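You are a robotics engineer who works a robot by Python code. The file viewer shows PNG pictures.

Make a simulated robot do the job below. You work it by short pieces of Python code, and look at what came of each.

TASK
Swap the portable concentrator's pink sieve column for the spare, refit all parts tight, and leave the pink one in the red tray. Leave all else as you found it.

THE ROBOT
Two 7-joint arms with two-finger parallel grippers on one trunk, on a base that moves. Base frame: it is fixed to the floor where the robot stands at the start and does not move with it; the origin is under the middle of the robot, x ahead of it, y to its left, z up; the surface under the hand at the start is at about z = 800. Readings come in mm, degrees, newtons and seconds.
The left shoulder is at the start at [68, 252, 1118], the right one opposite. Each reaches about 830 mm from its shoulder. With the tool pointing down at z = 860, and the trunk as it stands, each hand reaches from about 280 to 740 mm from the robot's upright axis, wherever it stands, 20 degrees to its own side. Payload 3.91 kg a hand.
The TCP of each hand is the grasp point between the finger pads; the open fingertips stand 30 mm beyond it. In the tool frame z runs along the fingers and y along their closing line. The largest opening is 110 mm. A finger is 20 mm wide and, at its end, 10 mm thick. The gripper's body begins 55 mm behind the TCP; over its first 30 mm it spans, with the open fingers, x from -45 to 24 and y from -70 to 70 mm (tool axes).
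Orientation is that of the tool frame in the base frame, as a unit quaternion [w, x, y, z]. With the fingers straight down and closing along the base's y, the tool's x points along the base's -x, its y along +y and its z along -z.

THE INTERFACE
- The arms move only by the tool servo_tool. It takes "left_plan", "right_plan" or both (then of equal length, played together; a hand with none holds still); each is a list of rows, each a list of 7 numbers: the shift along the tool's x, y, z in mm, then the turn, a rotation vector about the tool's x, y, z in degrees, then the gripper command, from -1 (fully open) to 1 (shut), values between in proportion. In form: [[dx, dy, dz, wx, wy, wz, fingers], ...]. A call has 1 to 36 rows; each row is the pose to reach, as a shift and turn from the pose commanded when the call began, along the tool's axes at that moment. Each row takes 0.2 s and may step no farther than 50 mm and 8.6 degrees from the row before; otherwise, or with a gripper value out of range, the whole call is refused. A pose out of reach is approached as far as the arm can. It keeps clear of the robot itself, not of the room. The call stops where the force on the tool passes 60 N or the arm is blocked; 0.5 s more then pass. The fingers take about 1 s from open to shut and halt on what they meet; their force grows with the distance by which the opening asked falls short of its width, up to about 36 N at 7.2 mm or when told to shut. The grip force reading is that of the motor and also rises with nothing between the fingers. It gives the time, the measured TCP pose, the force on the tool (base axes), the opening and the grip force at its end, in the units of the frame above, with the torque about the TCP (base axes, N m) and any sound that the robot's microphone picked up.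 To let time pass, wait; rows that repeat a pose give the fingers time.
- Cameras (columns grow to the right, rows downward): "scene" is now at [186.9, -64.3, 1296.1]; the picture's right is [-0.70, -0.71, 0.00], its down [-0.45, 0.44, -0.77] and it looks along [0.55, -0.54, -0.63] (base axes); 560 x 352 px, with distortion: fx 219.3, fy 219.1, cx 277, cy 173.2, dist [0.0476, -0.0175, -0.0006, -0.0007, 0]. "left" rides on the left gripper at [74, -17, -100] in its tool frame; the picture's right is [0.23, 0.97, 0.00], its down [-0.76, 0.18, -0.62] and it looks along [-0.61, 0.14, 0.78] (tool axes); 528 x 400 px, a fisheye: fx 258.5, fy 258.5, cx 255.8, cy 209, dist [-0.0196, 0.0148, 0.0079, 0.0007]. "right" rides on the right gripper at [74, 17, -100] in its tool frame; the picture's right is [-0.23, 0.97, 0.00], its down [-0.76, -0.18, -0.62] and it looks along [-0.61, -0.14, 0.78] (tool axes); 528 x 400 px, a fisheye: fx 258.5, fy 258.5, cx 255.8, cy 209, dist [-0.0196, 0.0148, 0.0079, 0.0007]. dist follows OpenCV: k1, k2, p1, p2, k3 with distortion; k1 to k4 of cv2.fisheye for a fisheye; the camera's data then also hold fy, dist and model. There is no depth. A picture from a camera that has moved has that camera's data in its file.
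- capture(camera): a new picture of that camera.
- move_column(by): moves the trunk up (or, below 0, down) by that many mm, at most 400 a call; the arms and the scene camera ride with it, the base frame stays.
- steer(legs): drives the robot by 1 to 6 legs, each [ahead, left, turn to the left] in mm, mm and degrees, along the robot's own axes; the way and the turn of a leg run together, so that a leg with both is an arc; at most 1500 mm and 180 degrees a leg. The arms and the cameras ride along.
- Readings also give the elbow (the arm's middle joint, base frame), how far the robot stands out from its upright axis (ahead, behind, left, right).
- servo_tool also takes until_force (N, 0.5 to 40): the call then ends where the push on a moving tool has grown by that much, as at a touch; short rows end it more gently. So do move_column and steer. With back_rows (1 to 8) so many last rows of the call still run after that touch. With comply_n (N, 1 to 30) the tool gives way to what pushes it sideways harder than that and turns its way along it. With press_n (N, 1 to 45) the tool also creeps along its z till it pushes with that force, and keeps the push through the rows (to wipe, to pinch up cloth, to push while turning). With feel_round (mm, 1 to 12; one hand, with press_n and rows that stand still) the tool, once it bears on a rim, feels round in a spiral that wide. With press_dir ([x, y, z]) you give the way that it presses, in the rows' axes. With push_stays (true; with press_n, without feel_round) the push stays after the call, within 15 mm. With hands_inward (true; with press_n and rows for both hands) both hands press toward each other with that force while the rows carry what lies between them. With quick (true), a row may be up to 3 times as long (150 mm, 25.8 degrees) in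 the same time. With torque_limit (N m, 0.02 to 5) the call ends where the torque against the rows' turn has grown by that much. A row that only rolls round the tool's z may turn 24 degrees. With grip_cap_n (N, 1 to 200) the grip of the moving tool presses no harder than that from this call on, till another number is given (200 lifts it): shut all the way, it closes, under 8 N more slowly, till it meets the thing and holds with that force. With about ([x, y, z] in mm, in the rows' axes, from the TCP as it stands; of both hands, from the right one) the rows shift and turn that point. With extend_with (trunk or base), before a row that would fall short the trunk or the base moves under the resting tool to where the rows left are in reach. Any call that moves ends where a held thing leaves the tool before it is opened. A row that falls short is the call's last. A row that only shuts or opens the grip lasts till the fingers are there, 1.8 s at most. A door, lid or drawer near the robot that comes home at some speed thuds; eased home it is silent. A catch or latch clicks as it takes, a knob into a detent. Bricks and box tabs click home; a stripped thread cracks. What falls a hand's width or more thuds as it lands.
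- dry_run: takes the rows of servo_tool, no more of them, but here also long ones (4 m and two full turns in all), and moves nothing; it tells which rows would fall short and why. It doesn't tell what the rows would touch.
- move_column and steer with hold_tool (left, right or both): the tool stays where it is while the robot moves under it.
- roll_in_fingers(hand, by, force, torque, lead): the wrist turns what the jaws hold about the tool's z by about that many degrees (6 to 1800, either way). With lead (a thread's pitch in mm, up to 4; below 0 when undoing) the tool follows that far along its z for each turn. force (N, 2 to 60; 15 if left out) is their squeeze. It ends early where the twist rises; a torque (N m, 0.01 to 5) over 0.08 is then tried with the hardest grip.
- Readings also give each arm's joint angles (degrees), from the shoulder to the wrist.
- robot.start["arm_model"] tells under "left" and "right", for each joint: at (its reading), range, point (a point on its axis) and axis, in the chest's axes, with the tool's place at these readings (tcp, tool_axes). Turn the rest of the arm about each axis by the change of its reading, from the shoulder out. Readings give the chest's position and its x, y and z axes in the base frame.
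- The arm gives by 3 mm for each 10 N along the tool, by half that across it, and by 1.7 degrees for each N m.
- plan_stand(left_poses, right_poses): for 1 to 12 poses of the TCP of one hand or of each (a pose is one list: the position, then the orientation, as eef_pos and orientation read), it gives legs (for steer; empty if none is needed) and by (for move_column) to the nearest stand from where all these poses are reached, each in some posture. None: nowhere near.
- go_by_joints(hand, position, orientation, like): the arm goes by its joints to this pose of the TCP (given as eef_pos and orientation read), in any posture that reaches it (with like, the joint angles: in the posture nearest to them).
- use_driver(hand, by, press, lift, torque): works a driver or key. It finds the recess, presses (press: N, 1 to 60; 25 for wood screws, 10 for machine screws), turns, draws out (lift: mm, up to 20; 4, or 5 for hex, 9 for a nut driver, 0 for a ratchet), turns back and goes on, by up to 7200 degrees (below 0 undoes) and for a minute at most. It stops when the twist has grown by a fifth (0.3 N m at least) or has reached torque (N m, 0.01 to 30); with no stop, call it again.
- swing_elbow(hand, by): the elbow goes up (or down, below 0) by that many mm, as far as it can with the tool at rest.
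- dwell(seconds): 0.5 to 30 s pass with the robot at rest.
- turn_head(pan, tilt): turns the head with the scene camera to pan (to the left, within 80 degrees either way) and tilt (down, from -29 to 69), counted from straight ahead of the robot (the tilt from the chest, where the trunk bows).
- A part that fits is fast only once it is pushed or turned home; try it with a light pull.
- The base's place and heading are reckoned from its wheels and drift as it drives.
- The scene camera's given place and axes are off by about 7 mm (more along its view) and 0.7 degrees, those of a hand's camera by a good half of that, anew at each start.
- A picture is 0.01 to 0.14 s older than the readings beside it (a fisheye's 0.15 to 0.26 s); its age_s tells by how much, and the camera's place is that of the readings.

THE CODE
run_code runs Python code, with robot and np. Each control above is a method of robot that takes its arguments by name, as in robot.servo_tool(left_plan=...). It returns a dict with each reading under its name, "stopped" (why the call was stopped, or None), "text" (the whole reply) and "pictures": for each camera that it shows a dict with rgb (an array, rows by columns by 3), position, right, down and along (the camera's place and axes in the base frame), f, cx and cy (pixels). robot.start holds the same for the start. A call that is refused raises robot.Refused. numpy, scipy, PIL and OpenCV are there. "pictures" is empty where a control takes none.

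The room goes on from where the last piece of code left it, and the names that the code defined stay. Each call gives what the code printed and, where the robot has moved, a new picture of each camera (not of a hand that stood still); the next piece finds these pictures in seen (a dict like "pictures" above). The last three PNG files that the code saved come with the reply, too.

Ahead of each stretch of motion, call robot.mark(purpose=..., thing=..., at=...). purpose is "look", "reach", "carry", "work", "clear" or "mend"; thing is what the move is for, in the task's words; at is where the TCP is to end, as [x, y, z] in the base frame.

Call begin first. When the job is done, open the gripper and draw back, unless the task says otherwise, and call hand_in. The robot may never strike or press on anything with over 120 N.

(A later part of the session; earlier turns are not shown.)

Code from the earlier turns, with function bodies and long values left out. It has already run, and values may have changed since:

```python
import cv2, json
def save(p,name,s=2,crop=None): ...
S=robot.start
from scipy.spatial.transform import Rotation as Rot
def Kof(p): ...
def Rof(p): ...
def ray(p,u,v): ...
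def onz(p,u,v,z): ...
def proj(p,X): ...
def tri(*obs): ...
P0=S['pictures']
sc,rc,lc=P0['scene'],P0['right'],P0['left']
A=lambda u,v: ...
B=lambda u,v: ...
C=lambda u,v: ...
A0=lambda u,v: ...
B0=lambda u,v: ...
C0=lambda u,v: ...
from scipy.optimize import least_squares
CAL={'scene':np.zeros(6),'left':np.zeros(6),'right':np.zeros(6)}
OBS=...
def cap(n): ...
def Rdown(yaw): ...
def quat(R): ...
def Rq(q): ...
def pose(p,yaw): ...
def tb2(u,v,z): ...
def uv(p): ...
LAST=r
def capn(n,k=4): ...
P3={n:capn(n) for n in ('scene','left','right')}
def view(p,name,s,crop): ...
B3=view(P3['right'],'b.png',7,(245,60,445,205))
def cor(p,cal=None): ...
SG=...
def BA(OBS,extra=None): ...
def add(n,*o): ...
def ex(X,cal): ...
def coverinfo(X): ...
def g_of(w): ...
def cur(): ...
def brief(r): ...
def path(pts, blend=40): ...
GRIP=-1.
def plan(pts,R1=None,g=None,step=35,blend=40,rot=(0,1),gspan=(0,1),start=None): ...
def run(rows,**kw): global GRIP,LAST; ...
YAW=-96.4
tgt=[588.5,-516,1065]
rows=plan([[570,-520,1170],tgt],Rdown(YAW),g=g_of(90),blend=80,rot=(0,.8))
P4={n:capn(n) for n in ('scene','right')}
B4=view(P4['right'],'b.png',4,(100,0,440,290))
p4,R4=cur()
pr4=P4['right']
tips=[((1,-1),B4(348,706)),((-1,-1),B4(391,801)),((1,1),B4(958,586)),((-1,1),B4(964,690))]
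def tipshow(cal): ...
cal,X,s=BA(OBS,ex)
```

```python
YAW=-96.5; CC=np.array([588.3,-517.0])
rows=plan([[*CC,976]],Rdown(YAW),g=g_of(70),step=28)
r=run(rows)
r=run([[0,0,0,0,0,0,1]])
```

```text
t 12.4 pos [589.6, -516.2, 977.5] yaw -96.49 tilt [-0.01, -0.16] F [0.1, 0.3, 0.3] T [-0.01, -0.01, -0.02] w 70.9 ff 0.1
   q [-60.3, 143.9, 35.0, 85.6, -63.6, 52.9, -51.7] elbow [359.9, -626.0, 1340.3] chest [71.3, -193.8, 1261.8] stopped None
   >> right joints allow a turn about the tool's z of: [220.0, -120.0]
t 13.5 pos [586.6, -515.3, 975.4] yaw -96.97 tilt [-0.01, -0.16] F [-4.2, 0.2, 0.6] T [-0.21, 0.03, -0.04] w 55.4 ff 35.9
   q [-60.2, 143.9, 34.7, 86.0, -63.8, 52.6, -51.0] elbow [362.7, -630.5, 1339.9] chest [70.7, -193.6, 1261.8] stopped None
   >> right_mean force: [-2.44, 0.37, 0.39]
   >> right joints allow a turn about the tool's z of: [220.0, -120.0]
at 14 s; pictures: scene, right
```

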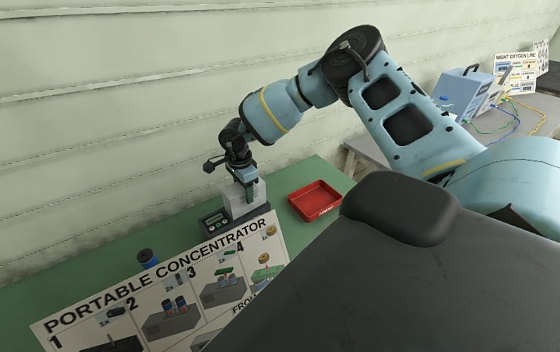

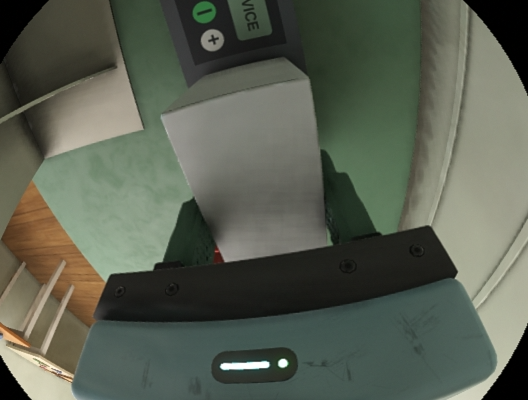

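```python
COVER_SEAT=cur(); P5={n:capn(n) for n in ('scene','right')}
robot.mark(purpose="work",thing="portable concentrator's cover",at=[587,-515.5,992])
rows=[[0,-min(k,3)*0.6,-2.*k,0,0,0,1] for k in range(1,9)]
r=run(rows)
```

```text
t 15.4 pos [586.9, -516.6, 994.0] yaw -96.97 tilt [0.26, 0.23] F [-0.4, 0.0, -1.2] T [0.0, 0.0, 0.07] w 55.4 ff 35.2
   q [-58.0, 142.5, 35.7, 87.4, -64.2, 54.4, -50.8] elbow [356.4, -630.5, 1351.0] chest [72.2, -194.0, 1261.5] stopped None
   >> right joints allow a turn about the tool's z of: [220.0, -120.0]
   >> heard: pop
at 15 s; pictures: scene, right
```

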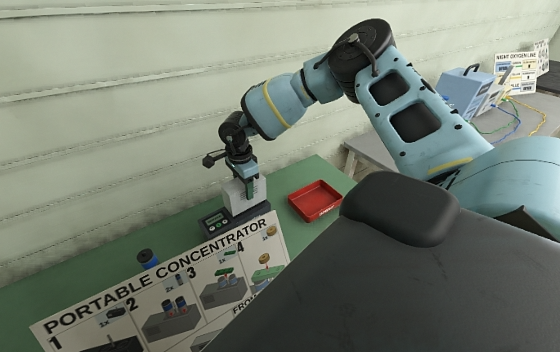

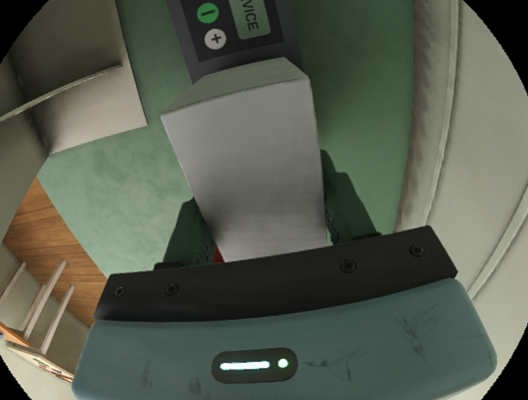

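```python
COVER_PARK=tb2(430,-760,878)
robot.mark(purpose="carry",thing="portable concentrator's cover",at=COVER_PARK.round().tolist())
rows=plan([[586.8,-516,1115],tb2(570,-570,1100),tb2(430,-760,990),tb2(430,-760,890)],Rdown(-96.97),blend=[30,60,60],step=36)
print(len(rows)); d=robot.dry_run(right_plan=rows)['text']; print(d)
if d.startswith('every row'): r=run(rows)
```

```text
21
every row is in reach
t 20.0 pos [291.9, -825.6, 889.2] yaw -96.65 tilt [0.15, -0.17] F [0.2, 0.3, -1.0] T [0.01, 0.0, -0.02] w 55.4 ff 36.0
   q [-33.5, 56.1, 38.0, 98.3, -116.0, 85.9, -95.8] elbow [-1.9, -731.2, 1112.3] chest [72.1, -194.0, 1261.5] stopped None
   >> right joints allow a turn about the tool's z of: [290.0, -80.0]
at 20 s; pictures: scene, right
```

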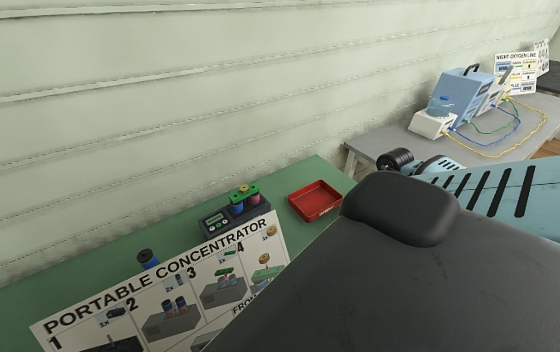

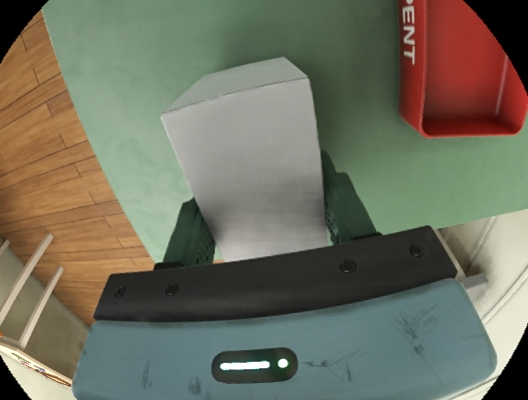

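```python
r=run([[0,0,2.*k,0,0,0,1] for k in range(1,12)],until_force=3)
P6={n:capn(n,6) for n in ('scene','right','left')}
A6=view(P6['scene'],'a.png',12,(190,165,290,245))
C6=view(P6['left'],'c.png',10,(0,95,100,185))
```

```text
t 22.4 pos [292.1, -825.2, 875.8] yaw -96.81 tilt [-0.01, -0.16] F [-0.5, 0.5, -1.5] T [0.01, 0.03, 0.02] w 55.4 ff 35.8
   q [-32.7, 56.0, 35.6, 96.9, -116.5, 84.0, -96.1] elbow [-0.2, -731.1, 1111.4] chest [72.1, -193.9, 1261.4] stopped stopped in row 9 (right hand): the force on the tool changed by as much as was asked; the commanded pose now lies on the row's line, as far along as the tool got
   >> right joints allow a turn about the tool's z of: [300.0, -80.0]
   >> stopped in row 9 (right hand): the force on the tool changed by as much as was asked; the commanded pose now lies on the row's line, as far along as the tool got
at 22 s; pictures: scene, right, a.png, c.png
```

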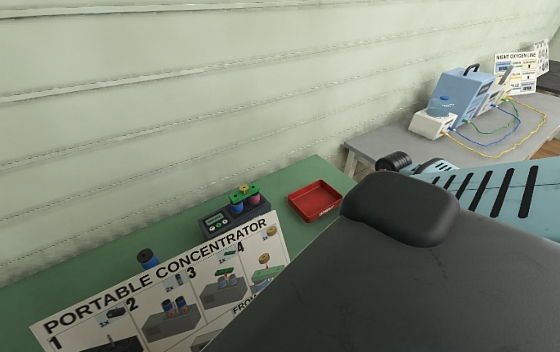

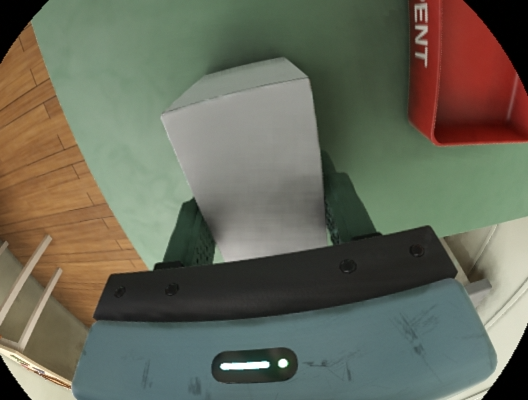

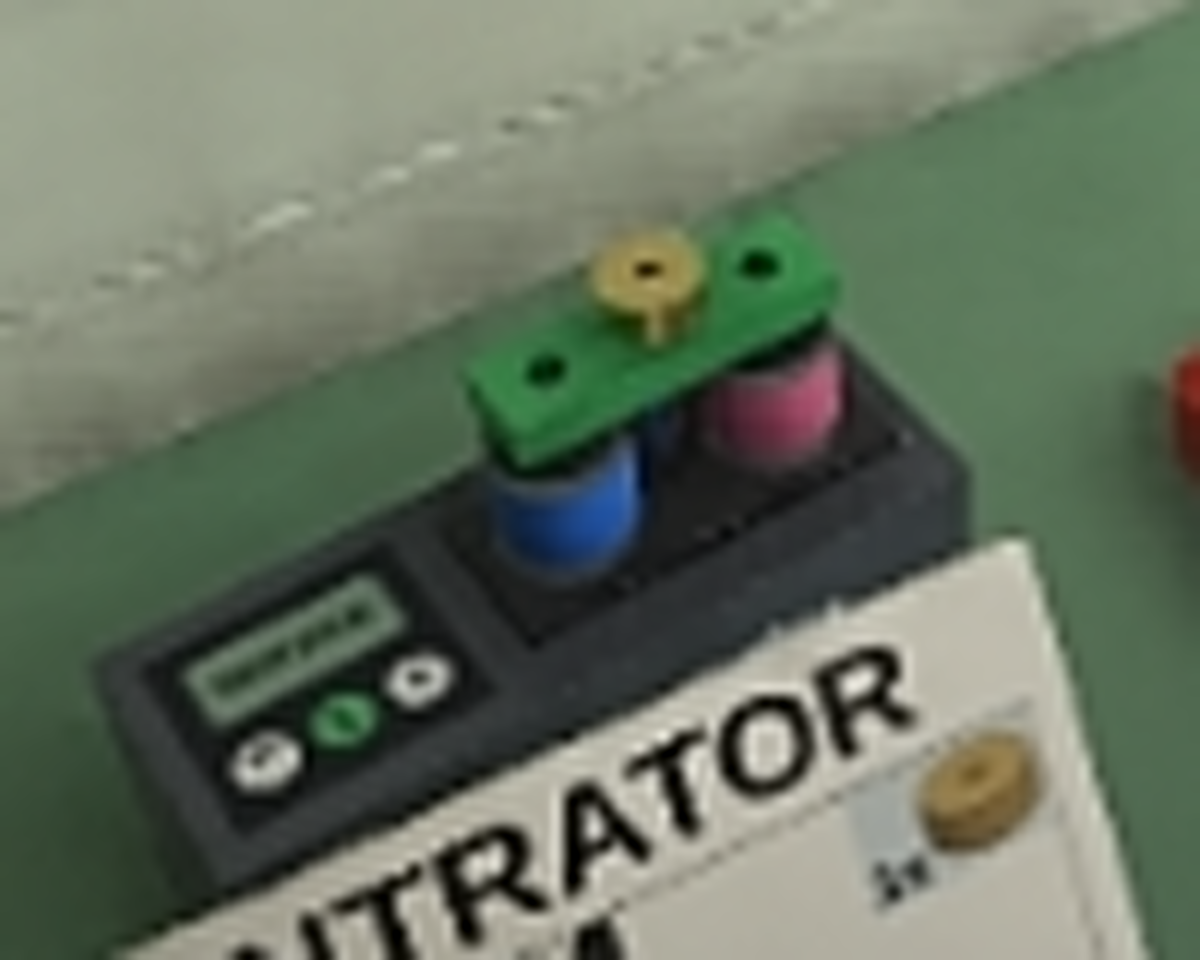

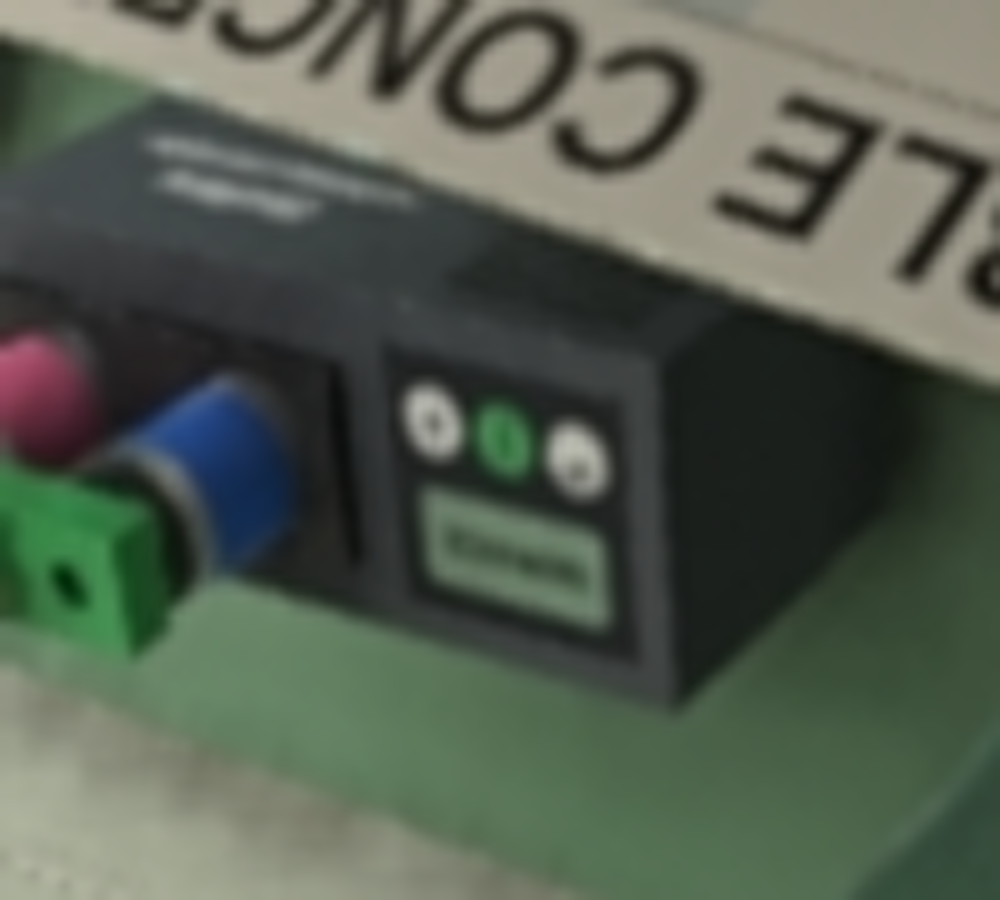

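```python
COVER_PARK=cur()
def near_axis(o3,xy):
    p,u,v=o3; o,d=ray(cor(p),u,v); t=np.dot(np.array(xy)-o[:2],d[:2])/np.dot(d[:2],d[:2]); return o+d*t
def oz(o3,z): return onz(cor(o3[0]),o3[1],o3[2],z)
def tr(*os): return tri(*[(cor(p),u,v) for p,u,v in os])
print('nut top',near_axis(A6(648,270),[587.5,-517]))
print('hole L',tr(A6(546,370),C6(68,585)))
for z in (955,960,965): print(oz(A6(546,370),z),oz(A6(757,264),z))
print('btn',oz(A6(343,720),897.7))
robot.mark(purpose="clear",thing="portable concentrator's cover",at=[292,-825,950])
r=run([[0,0,0,0,0,0,g_of(72)]])
robot.mark(purpose="reach",thing="brass thumb nut",at=[587.5,-517,1030])
p,R=cur()
rows=plan([[p[0],p[1],985],tb2(580,-550,1075),[587.5,-517,1070],[587.5,-517,1030]],Rdown(-96.6),g=g_of(50),gspan=(.2,.7),blend=[50,70,30],step=38)
print(len(rows)); d=robot.dry_run(right_plan=rows)['text']; print(d)
if d.startswith('every row'): r=run(rows)
P7={n:capn(n) for n in ('scene','right')}
B7=view(P7['right'],'b.png',6,(160,10,360,230))
```

```text
nut top [ 587.2 -517.5  981.9]
hole L (array([ 592.6, -487.4,  963.4]), [0.0, 0.0])
[ 599.9 -491.5  955. ] [ 592.9 -555.5  955. ]
[ 595.5 -489.1  960. ] [ 588.6 -552.4  960. ]
[ 591.2 -486.6  965. ] [ 584.3 -549.3  965. ]
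btn [ 585.7 -411.4  897.7]
t 22.9 pos [291.5, -824.0, 876.5] yaw -96.81 tilt [-0.01, -0.16] F [1.2, -0.6, 0.8] T [0.01, -0.03, -0.03] w 71.6 ff 0.0
   q [-32.9, 55.9, 35.8, 97.1, -116.6, 84.0, -96.0] elbow [-1.1, -727.7, 1109.1] chest [72.1, -193.9, 1261.5] stopped None
   >> right_mean force: [-0.08, 0.22, -0.26]
   >> right joints allow a turn about the tool's z of: [300.0, -80.0]
18
every row is in reach
t 26.9 pos [588.3, -517.0, 1028.0] yaw -96.49 tilt [-0.01, -0.16] F [0.3, 0.4, -0.3] T [-0.01, 0.02, -0.01] w 50.4 ff 0.0
   q [-56.0, 139.4, 41.1, 88.4, -66.6, 61.6, -50.2] elbow [341.4, -646.5, 1356.2] chest [73.1, -192.8, 1260.9] stopped None
   >> right joints allow a turn about the tool's z of: [220.0, -120.0]
at 27 s; pictures: scene, right, b.png
```

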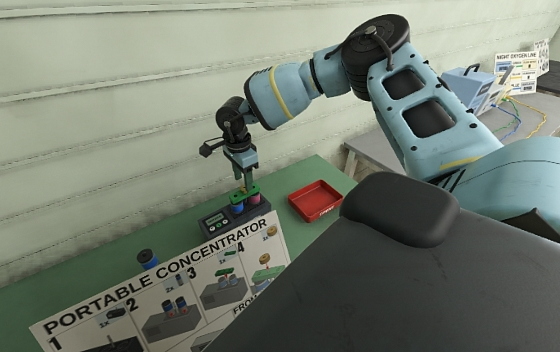

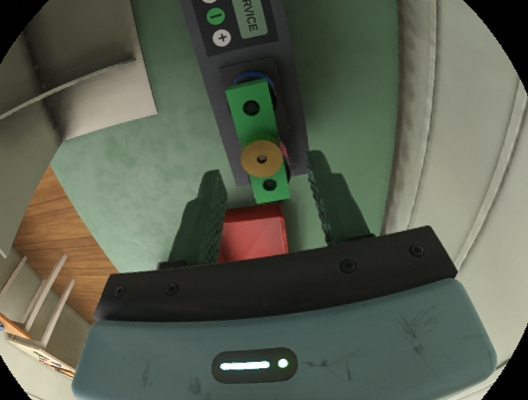

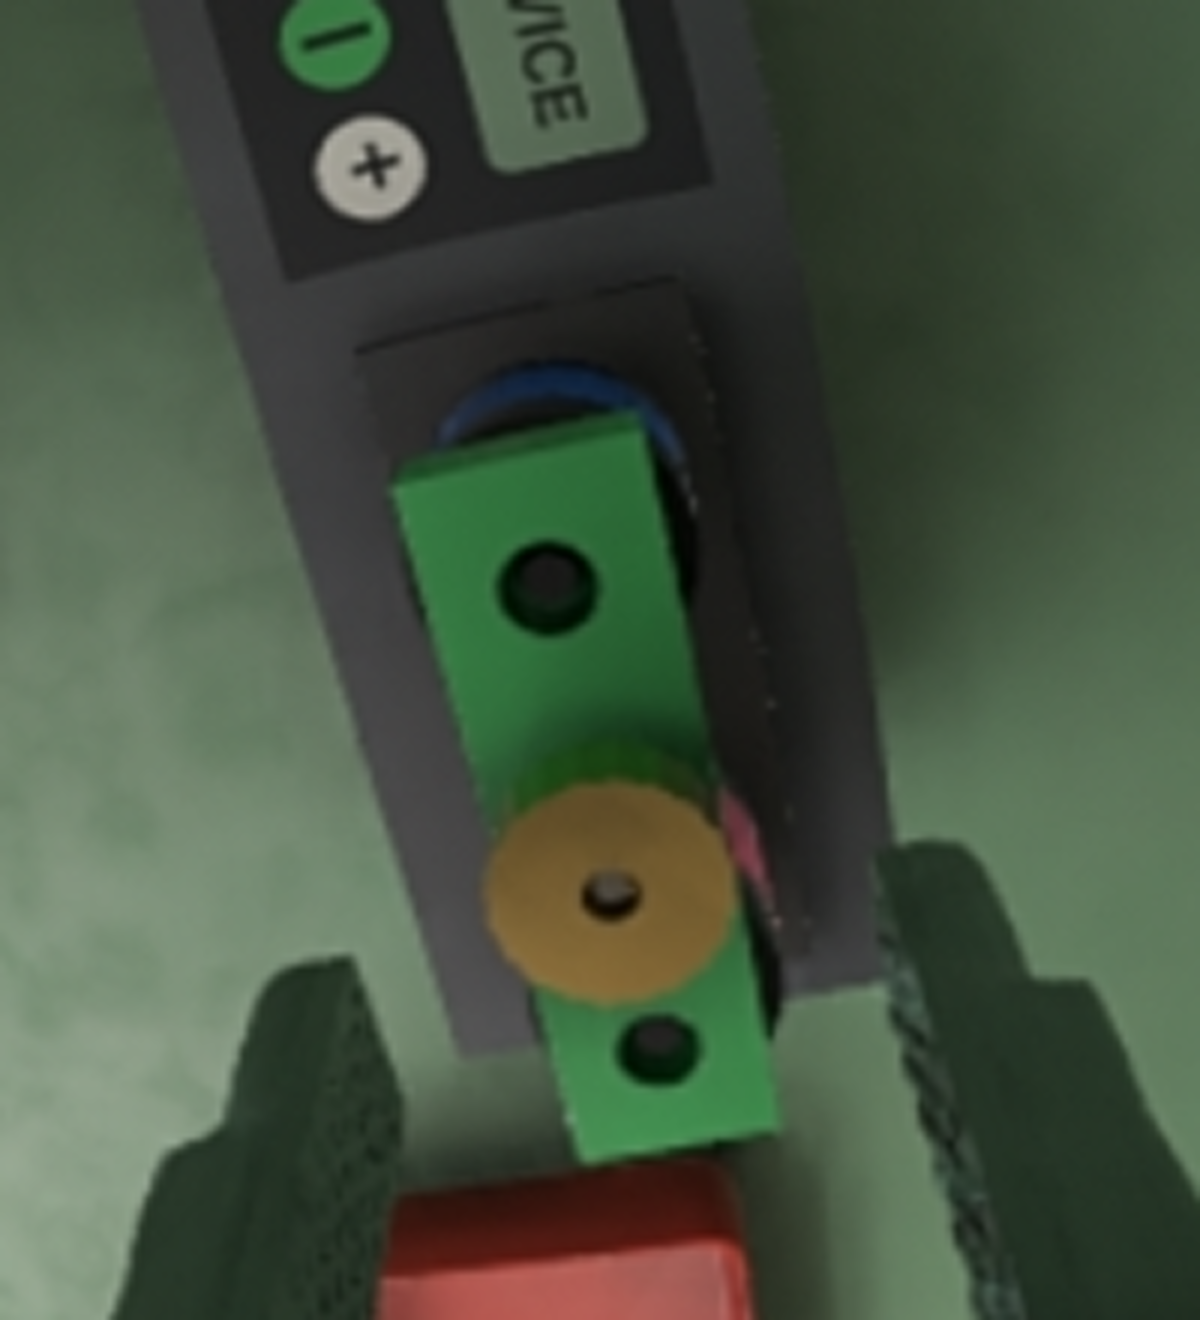

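```python
add('green btn',B7(335,36)); add('plus btn',B7(372,168))
add('nut top',B7(611,893),A6(648,270))
add('hole L',B7(548,588),A6(546,370),C6(68,585))
add('hole R',B7(659,1050),A6(757,264))
add('bar FL',B7(391,488),A6(525,443),C6(112,546))
add('bar BL',B7(646,428),A6(466,381),C6(131,659))
add('bar FR',B7(581,1166),A6(838,272))
add('bar BR',B7(779,1129),A6(780,212))
def ex(X,cal):
    z=[X['cover top '+k][2] for k in ('FL','BL','FR','BR')]
    e=[(X['table BR'][2]-800)/4]+list((np.array(z)-np.mean(z))/.5)+list((X['cover top FL']-X['cover bot FL'])[:2]/.7)+list((X['cover top FR']-X['cover bot FR'])[:2]/.7)
    q=cor(pr4,cal); t=[]
    for sg,(p,u,v) in tips:
        o,d=ray(q,u,v); o=R4.T@(o-p4); d=R4.T@d; t.append(o+d*(30-o[2])/d[2])
    t=np.array(t); e+=[t[:,0].mean()/.6,t[:,1].mean()/.3,((t[2,1]+t[3,1]-t[0,1]-t[1,1])/2-92)/1.5]
    z=[X[k][2] for k in ('hole L','hole R','bar FL','bar BL','bar FR','bar BR')]; e+=list((np.array(z)-np.mean(z))/.3)
    e+=list(((X['hole L']+X['hole R'])/2-X['nut top'])[:2]/.3)
    return e
cal,X,s=BA(OBS,ex); CAL.update(cal)
print({k:v.round(2).tolist() for k,v in cal.items()},np.sqrt(np.mean(s.fun**2)))
tipshow(CAL); coverinfo(X)
for k in ('nut top','hole L','hole R','bar FL','bar BL','bar FR','bar BR','green btn','spare top'): print(k,X[k])
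zn=X['nut top'][2]
print('nut dia',np.linalg.norm(oz(B7(484,900),zn)-oz(B7(738,885),zn)),np.linalg.norm(oz(B7(605,779),zn)-oz(B7(615,1004),zn)),'hole',np.linalg.norm(oz(B7(580,895),zn)-oz(B7(643,893),zn)))
print('nut front top',oz(B7(592,779),zn),'front bottom',[oz(B7(590,738),z) for z in (962,966,970)])
zb=X['hole L'][2]; print('bar hole',np.linalg.norm(oz(B7(497,588),zb)-oz(B7(600,588),zb)))
d=X['hole L']-X['hole R']; print(np.linalg.norm(d),np.degrees(np.arctan2(d[1],d[0]))-90)
```

```text
big table BR right [ 266.8 -348.2 1236.4] [ 0.4 -1.4]
  big cross right [ 266.8 -348.2 1236.4] [ 0.  -1.5]
  big goldicon right [ 268.2 -348.3 1362.5] [0.5 1.3]
  big cover top FL scene [ 186.9  -64.3 1296.1] [0.9 0.9]
  big cover top FR scene [ 186.9  -64.3 1296.1] [1.  1.3]
  big board TR right [ 354.4 -538.5 1365.5] [-1.   1.1]
  big cover top FL right [ 354.4 -538.5 1365.5] [-1.   1.2]
  big cover top BR right [ 354.4 -538.5 1365.5] [ 0.5 -1.1]
  big plus btn right [ 614.3 -446.  1164.7] [-1.4 -0.6]
  big green btn right [ 613.9 -444.8 1129.1] [1.5 0.1]
{'scene': [-10.11, 1.66, 2.1, -0.88, 0.32, -0.16], 'left': [2.08, 3.03, 1.86, 0.09, -0.09, 0.06], 'right': [-5.91, -1.14, -5.03, -0.06, 0.04, -0.42], 'drift': [2.16, 1.03, 0.13, -0.01, -0.16, 0.08]} 1.0902159396028561
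(1, -1) [  9.4 -47.   30. ]
(-1, -1) [ -9.5 -46.7  30. ]
(1, 1) [ 9.7 46.8 30. ]
(-1, 1) [-8.3 46.8 30. ]
centre [ 588.5 -517.5  987.8] len 123.18497963122626 wid 54.69931605612105 yaw -6.583886529786525 -6.577144610565105
nut top [ 586.7 -514.9  980.3]
hole L [ 590.2 -483.6  965.2]
hole R [ 583.  -546.1  965.1]
bar FL [ 578.3 -466.8  965. ]
bar BL [ 606.1 -469.7  965. ]
bar FR [ 567.3 -560.7  965. ]
bar BR [ 594.5 -563.4  965.1]
green btn [ 584.6 -410.2  898. ]
spare top [ 621.2 -220.9  915.3]
nut dia 28.024575722775534 28.183163237502598 hole 6.931525944459879
nut front top [ 589.2 -501.1  980.3] front bottom [array([ 588.2, -503.5,  962. ]), array([ 588.7, -502. ,  966. ]), array([ 589.2, -500.5,  970. ])]
bar hole 11.300826403458366
62.86664581351896 -6.591815019907486
at 27 s; pictures: none, as the robot has not moved
```

```python
def toolray(o3):
    p,u,v=o3; q=cor(pr4); o,d=ray(q,u,v); return R4.T@(o-p4),R4.T@d
def toolz(o3,z):
    o,d=toolray(o3); return o+d*(z-o[2])/d[2]
print(toolray(B7(354,957))[0], R4.T@(pr4['position']-p4))
p7,R7=cur(); print(R7.T@(P7['right']['position']-p7), R7.T@Rof(P7['right'])*100, R4.T@Rof(pr4)*100)
print(toolz(B7(354,957),30),toolz(B7(876,853),30),toolz(B7(406,1100),30))
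a=view(P3['right'],'a.png',14,(150,165,200,215)); b=view(P0['right'],'b.png',14,(340,130,390,185))
A7=view(P7['scene'],'c.png',12,(205,140,285,220))
```

```text
[  78.9   13.3 -103.6] [  73.6   18.1 -100.4]
[  74.3   17.3 -101.3] [[-22.6 -76.2 -60.6]
 [ 97.4 -17.7 -14.1]
 [ -0.  -62.2  78.3]] [[-22.7 -76.1 -60.8]
 [ 97.4 -17.7 -14.2]
 [ -0.  -62.4  78.1]]
[  9.3 -25.9  30. ] [ 9.6 26.5 30. ] [ -8.7 -25.7  30. ]
at 27 s; pictures: a.png, b.png, c.png
```

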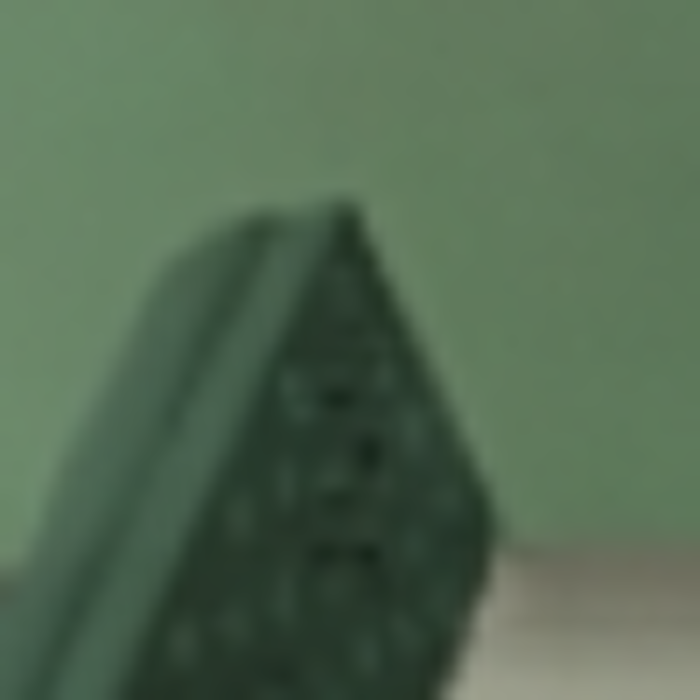

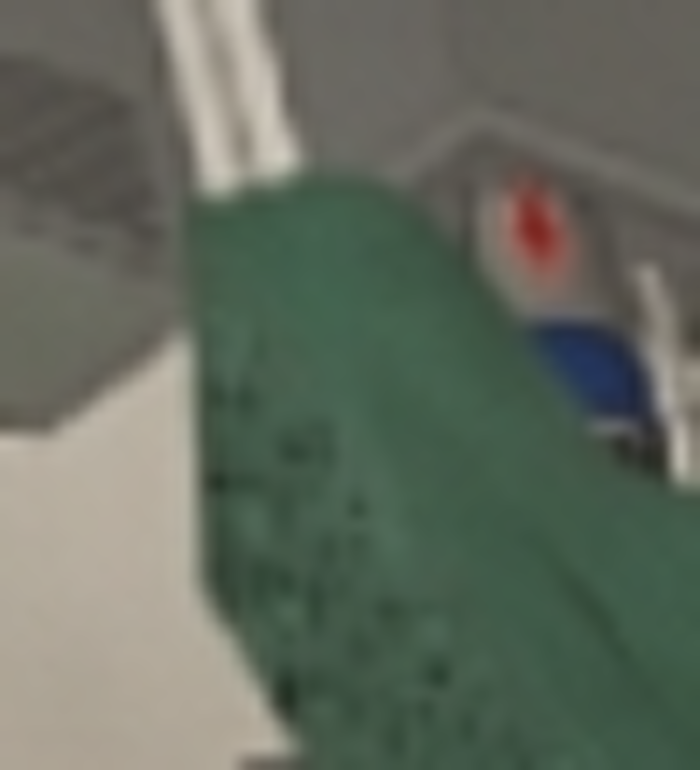

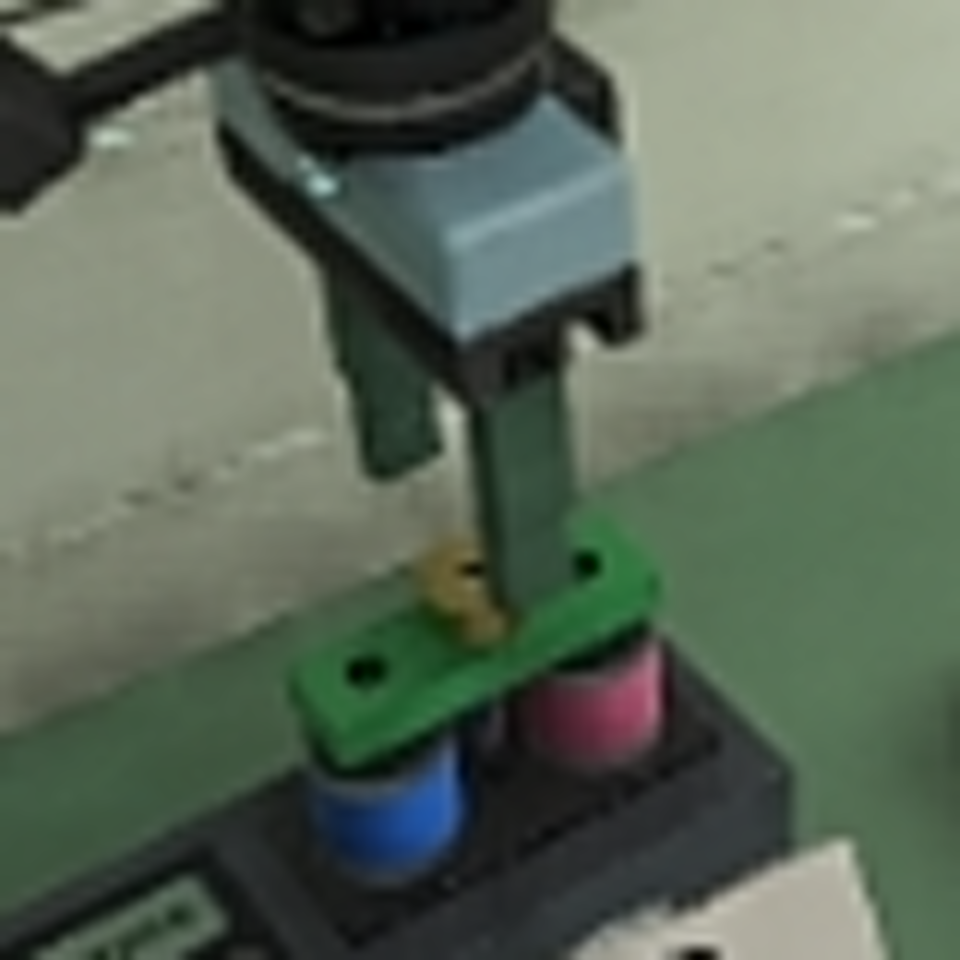

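```python
# nominal mount of the right camera in the tool frame
al=np.array([-74,-17,0.]); 
Rn=np.mean([R7.T@Rof(P7['right']),R4.T@Rof(pr4),Rq(S['right_orientation']).T@Rof(rc),COVER_SEAT[1].T@Rof(P5['right']),COVER_PARK[1].T@Rof(P6['right'])],axis=0)
U,_,Vt=np.linalg.svd(Rn); Rn=U@Vt; print((Rn*100).round(2))
tn=np.mean([R7.T@(P7['right']['position']-p7),R4.T@(pr4['position']-p4),Rq(S['right_orientation']).T@(rc['position']-S['right_eef_pos']),COVER_SEAT[1].T@(P5['right']['position']-COVER_SEAT[0]),COVER_PARK[1].T@(P6['right']['position']-COVER_PARK[0])],axis=0); print(tn)
NOM=dict(rc); NOM.pop('ep'); NOM['position']=np.array([74,17.,-100]); NOM['right'],NOM['down'],NOM['along']=Rn.T
def toolray(o3,cal=None): return ray(cor(NOM,cal),o3[1],o3[2])
def toolz(o3,z,cal=None):
    o,d=toolray(o3,cal); return o+d*(z-o[2])/d[2]
def camtcp(p):
    R=Rof(p)@Rn.T; U,_,Vt=np.linalg.svd(R); R=U@Vt; return np.array(p['position'])-R@NOM['position'],R
def BA2(OBS,extra=None):
    names=list(OBS); X0=np.array([tr(*OBS[n])[0] for n in names])
    cams=list(SG); n6=6*len(cams); pics={}
    for j,n in enumerate(names):
        for p,u,v in OBS[n]: pics.setdefault(id(p),[p,[],[]]); pics[id(p)][1].append(j); pics[id(p)][2].append([u,v])
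    m6=n6+6*len(pics)
    def f(x,rep=False):
        cal={c:x[6*i:6*i+6] for i,c in enumerate(cams)}; X=x[m6:].reshape(-1,3); res=[]
        for k,(p,js,uvs) in enumerate(pics.values()):
            e6=x[n6+6*k:n6+6*k+6]; c2=dict(cal); c2[p['name']]=cal[p['name']]+e6
            e=proj(cor(p,c2),X[js])-np.array(uvs); res+=list(e.ravel()/0.35)+list(e6/[.5,.5,.5,.15,.15,.15])
            if rep:
                for j,ei in zip(js,e):
                    if np.linalg.norm(ei)>1.0: print('  big',names[j],p['name'],p['position'],ei)
        for c in cams: res+=list(cal[c]/SG[c])
        if extra: res+=list(extra(dict(zip(names,X)),cal))
        return np.array(res)
    s=least_squares(f,np.r_[np.concatenate([CAL[c] for c in cams]),np.zeros(m6-n6),X0.ravel()],loss='soft_l1',f_scale=2,max_nfev=12); f(s.x,True)
    return {c:s.x[6*i:6*i+6] for i,c in enumerate(cams)},dict(zip(names,s.x[m6:].reshape(-1,3))),s
def ex(X,cal):
    z=[X['cover top '+k][2] for k in ('FL','BL','FR','BR')]
    e=[(X['table BR'][2]-800)/2]+list((np.array(z)-np.mean(z))/.5)+list((X['cover top FL']-X['cover bot FL'])[:2]/.7)+list((X['cover top FR']-X['cover bot FR'])[:2]/.7)
    t=np.array([toolz(o,30,cal) for sg,o in tips]); e+=[t[:,0].mean()/.5,t[:,1].mean()/.3,((t[2,1]+t[3,1]-t[0,1]-t[1,1])/2-93)/1.2]
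    z=[X[k][2] for k in ('hole L','hole R','bar FL','bar BL','bar FR','bar BR')]; e+=list((np.array(z)-np.mean(z))/.3)
    e+=list(((X['hole L']+X['hole R'])/2-X['nut top'])[:2]/.3)
    e+=[(X['cover bot FL'][2]-X['table BR'][2]-99.5)/1.]
    return e
import time; t0=time.time()
cal,X,s=BA2(OBS,ex); CAL.update(cal); print(time.time()-t0)
print({k:v.round(2).tolist() for k,v in cal.items()},np.sqrt(np.mean(s.fun**2)))
print([toolz(o,30) for sg,o in tips]); coverinfo(X)
for k in ('nut top','hole L','hole R','bar FL','bar BL','bar FR','bar BR','green btn','spare top','cover bot FL','table BR'): print(k,X[k])
print(camtcp(P7['right'])[0],p7)
```

```text
[[-22.7 -76.2 -60.7]
 [ 97.4 -17.8 -14.1]
 [ -0.  -62.3  78.2]]
[  73.4   17.4 -101.4]
  big cover top FR scene [ 186.9  -64.3 1296.1] [0.9 1.1]
  big cover top FL right [ 354.4 -538.5 1365.5] [-0.3  1.1]
  big cover top BR right [ 354.4 -538.5 1365.5] [ 0.6 -0.9]
3.497058153152466
{'scene': [-11.18, 0.33, 1.56, -0.94, 0.42, 0.02], 'left': [1.4, 2.62, -0.54, -0.11, 0.14, -0.04], 'right': [-4.6, -0.21, -5.25, 0.04, -0.13, -0.01], 'drift': [-0.89, 0.55, 0.07, -0.02, -0.04, 0.14]} 0.8069931255147347
[array([  9.7, -47. ,  30. ]), array([ -9.2, -46.8,  30. ]), array([ 9.2, 46.8, 30. ]), array([-8.8, 46.6, 30. ])]
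centre [ 588.4 -518.   987.7] len 124.042228668069 wid 55.110734603190465 yaw -7.054910675839082 -7.212335602402355
nut top [ 588.3 -516.   981. ]
hole L [ 592.  -484.9  965.3]
hole R [ 584.4 -547.3  965.3]
bar FL [ 580.1 -467.9  965.1]
bar BL [ 607.9 -471.   965.1]
bar FR [ 568.6 -561.8  965.2]
bar BR [ 595.8 -564.9  965.3]
green btn [ 585.9 -410.6  897.1]
spare top [ 625.5 -220.5  912.3]
cover bot FL [ 567.9 -452.8  897. ]
table BR [  688.5 -1037.8   798. ]
[ 588.7 -516.6 1029.2] [ 588.3 -517.  1028. ]
at 27 s; pictures: none, as the robot has not moved
```

```python
e=toolz(B7(611,893),48); print(e)
robot.mark(purpose="reach",thing="brass thumb nut",at=[587.8,-515.8,999])
rows=plan([[587.8,-515.9,998.3]],Rdown(-96.7),g=g_of(38),step=14)
r=run(rows)
P8={n:capn(n) for n in ('scene','right')}
B8=view(P8['right'],'b.png',7,(180,70,360,250))
A8=view(P8['scene'],'c.png',12,(205,140,285,220))
print(camtcp(P8['right'])[0])
```

```text
[ 1.3 -1.2 48. ]
t 28.0 pos [586.7, -515.8, 1001.1] yaw -96.89 tilt [-0.09, -0.08] F [-0.7, 0.5, 0.1] T [0.0, 0.0, 0.0] w 39.3 ff 0.0
   q [-59.0, 140.3, 40.2, 87.8, -67.5, 58.3, -49.2] elbow [351.6, -639.0, 1342.4] chest [73.2, -192.8, 1260.9] stopped None
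   >> right joints allow a turn about the tool's z of: [220.0, -120.0]
[ 587.8 -517.1 1000.9]
at 28 s; pictures: scene, right, b.png, c.png
```

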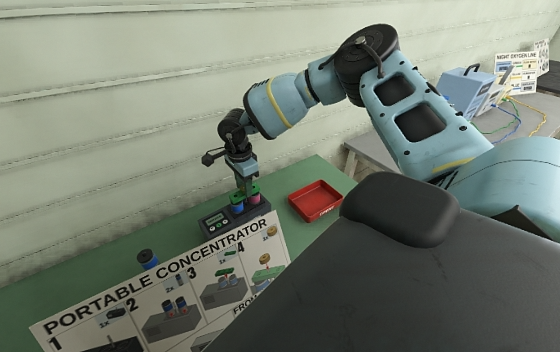

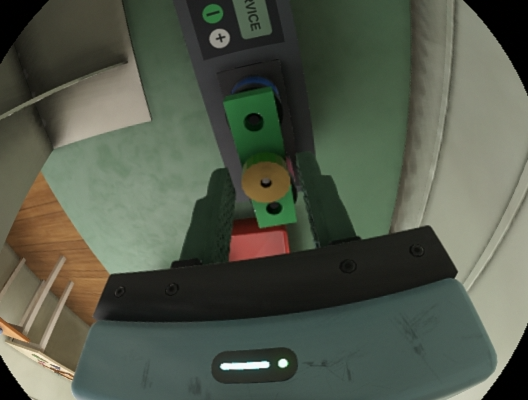

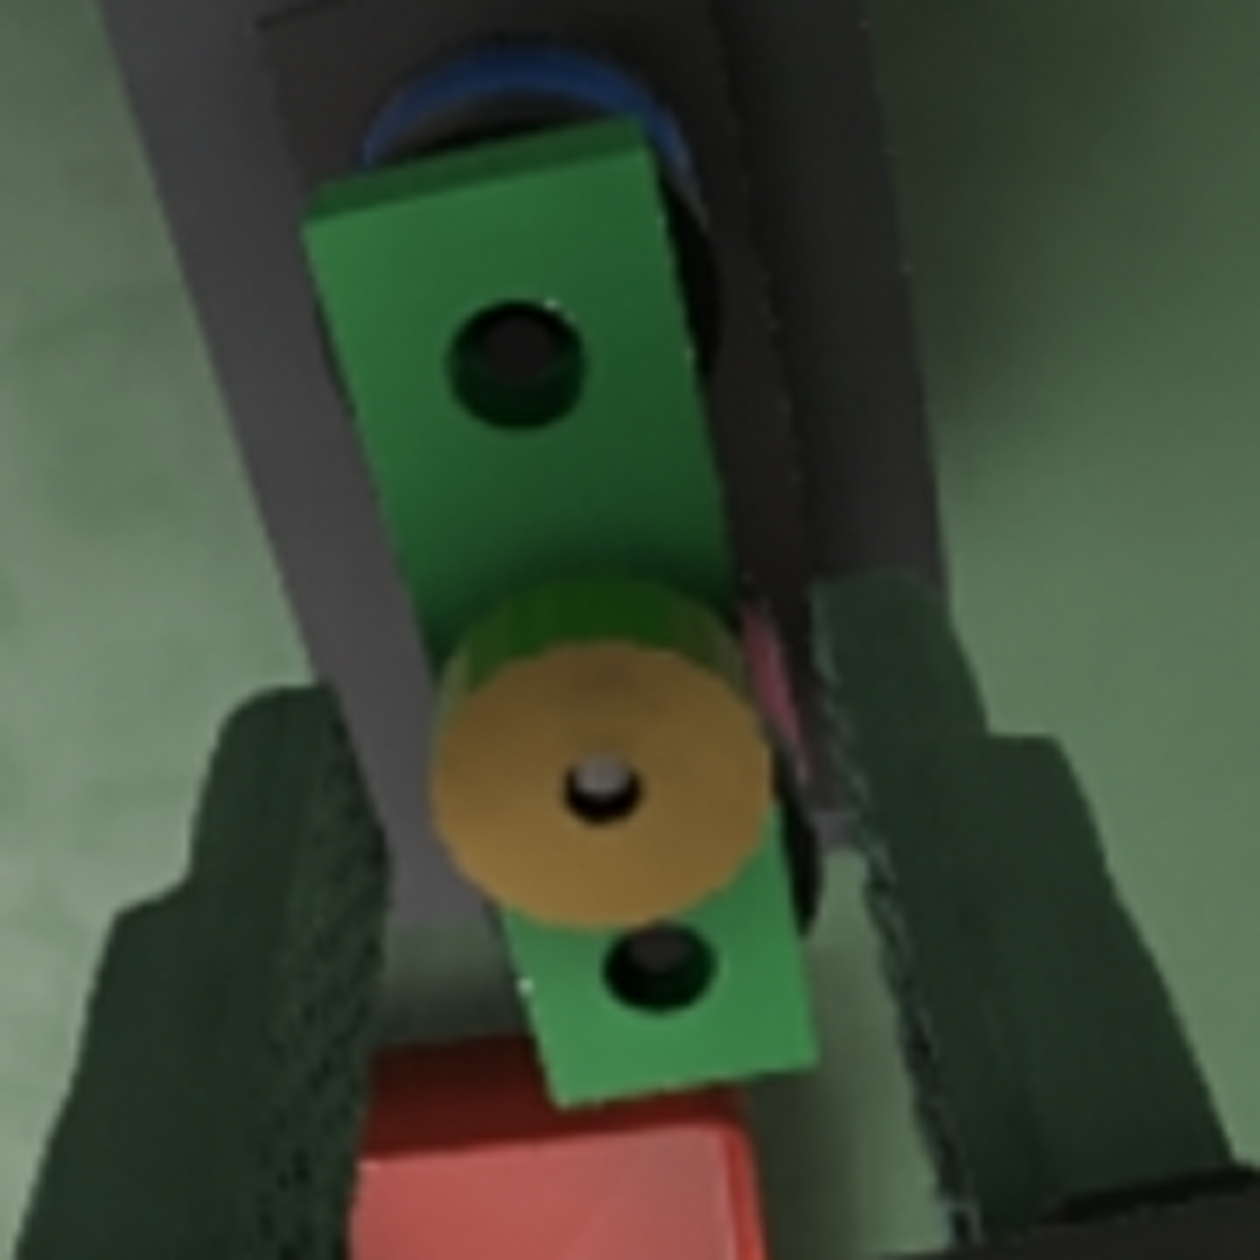

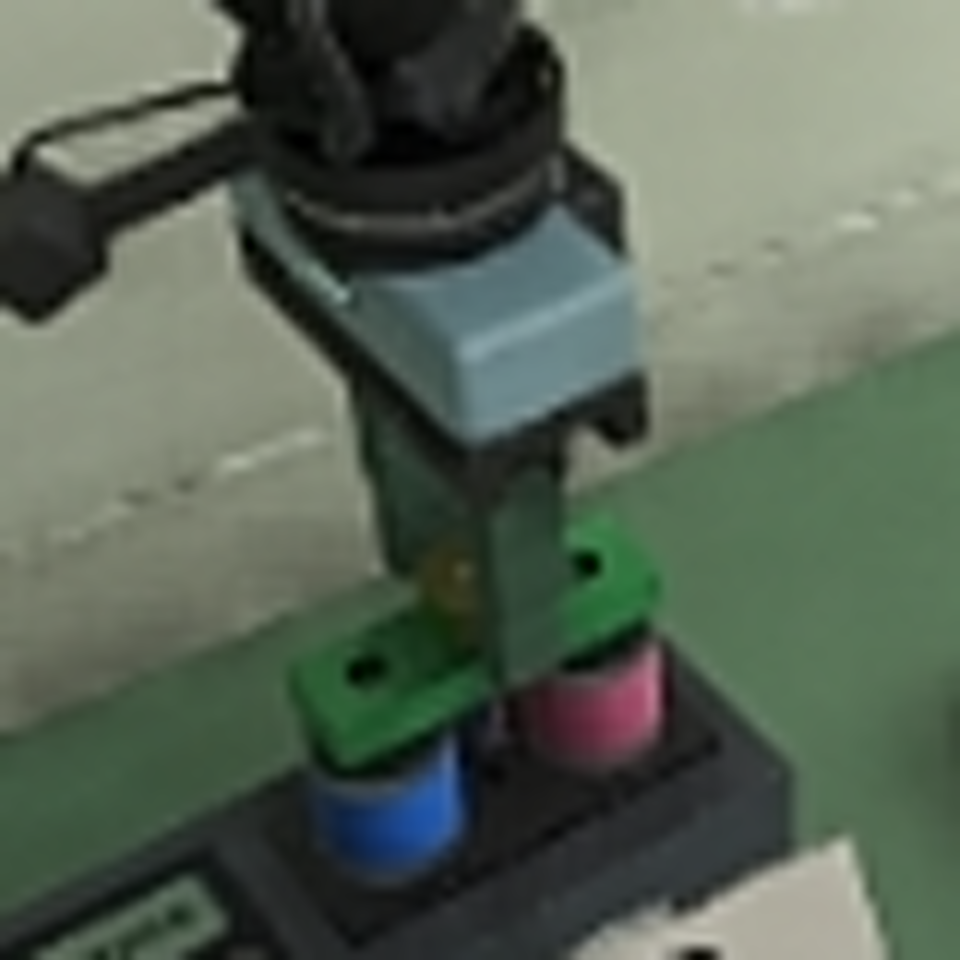

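```python
def rect(p,z,half=30,res=0.05,c=(0,0)):
    # picture resampled on the tool-frame plane z; image x = tool y, image y = -tool x
    n=int(2*half/res); a=(np.arange(n)+.5)*res-half
    Y,Xx=np.meshgrid(a+c[1],-a+c[0]); pts=np.c_[Xx.ravel(),Y.ravel(),np.full(n*n,z)]
    m=proj(cor(NOM),pts).astype(np.float32).reshape(n,n,2)
    return cv2.remap(p['rgb'],m[...,0],m[...,1],cv2.INTER_CUBIC)
def grid(im,half=30,res=0.05,circles=()):
    im=im.copy(); n=im.shape[0]
    cv2.line(im,(n//2,0),(n//2,n),(255,255,255),1); cv2.line(im,(0,n//2),(n,n//2),(255,255,255),1)
    for k in range(-int(half),int(half)+1):
        q=int(n/2+k/res); L=12 if k%5==0 else 5
        cv2.line(im,(q,n//2-L),(q,n//2+L),(255,255,255),1); cv2.line(im,(n//2-L,q),(n//2+L,q),(255,255,255),1)
    return im
def fitcircle(p,z,c0,r0,span=2.5,angs=None,feat=None,sign=-1):
    img=p['rgb'].astype(np.float32); F=feat(img) if feat else img.mean(2)
    angs=np.radians(np.arange(0,360,5) if angs is None else np.array(angs)); c=np.array(c0,float); r=r0
    for it in range(3):
        rr=r+np.linspace(-span,span,101); pts=[]
        for a in angs:
            d=np.array([np.cos(a),np.sin(a)]); q=np.c_[c+rr[:,None]*d,np.full(len(rr),z)]
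            m=proj(cor(NOM),q); from scipy.ndimage import map_coordinates,gaussian_filter1d
            v=map_coordinates(F,[m[:,1],m[:,0]],order=1); g=gaussian_filter1d(v,8,order=1)*sign
            pts.append(q[np.argmax(g),:2])
        pts=np.array(pts)
        s=least_squares(lambda x:np.linalg.norm(pts-x[:2],axis=1)-x[2],np.r_[c,r],loss='soft_l1',f_scale=.15); c,r=s.x[:2],s.x[2]
    return np.round(c,2).tolist(),round(2*r,2),round(float(np.median(np.abs(s.fun))),2)
red=lambda im:im[...,0]
for z in (18,20,22): print(z,fitcircle(P8['right'],z,(1,0),14,feat=red),fitcircle(P7['right'],z+28.5,(1,-1),14,feat=red))
for z in (33,35,37): print(z,toolz(B8(517,365),z),toolz(B8(660,966),z),toolz(B8(590,570),z))
```

```text
18 ([0.98, 0.56], np.float64(27.52), 0.1) ([1.64, -1.19], np.float64(27.44), 0.1)
20 ([-0.29, 0.36], np.float64(27.97), 0.1) ([0.62, -1.39], np.float64(27.81), 0.1)
22 ([-1.57, 0.14], np.float64(28.42), 0.1) ([-0.4, -1.58], np.float64(28.18), 0.11)
33 [32.5  1.  33. ] [-29.2   0.4  33. ] [13.4  2.7 33. ]
35 [31.8  0.8 35. ] [-30.8   0.2  35. ] [12.4  2.5 35. ]
37 [31.2  0.6 37. ] [-32.4   0.   37. ] [11.5  2.4 37. ]
at 28 s; pictures: none, as the robot has not moved
```

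```python
NUT_SEAT=cur()
robot.mark(purpose="work",thing="brass thumb nut",at=[587.3,-516.3,1008])
r=robot.roll_in_fingers(hand='right',by=-1800,force=15,torque=0.7,lead=-1.0); LAST=r; brief(r)
P9={n:capn(n) for n in ('scene','right')}
B9=view(P9['right'],'b.png',7,(180,70,360,250))
print(camtcp(P9['right'])[0])
```

```text
t 90.6 pos [588.1, -517.2, 1007.8] yaw 4.01 tilt [-0.0, 0.11] F [0.3, 0.5, -1.5] T [-0.02, 0.0, 0.0] w 27.5 ff 13.1
   q [-60.6, 137.5, 45.7, 88.1, -71.0, 62.3, -149.3] elbow [342.8, -653.7, 1333.6] chest [74.0, -192.6, 1259.2] stopped it has come off its thread and is still held
   >> fingers rolled: -1540.0
   >> strokes: 10
   >> stopped: it has come off its thread and is still held
[ 588.9 -517.1 1009.3]
at 91 s; pictures: scene, right, b.png
```

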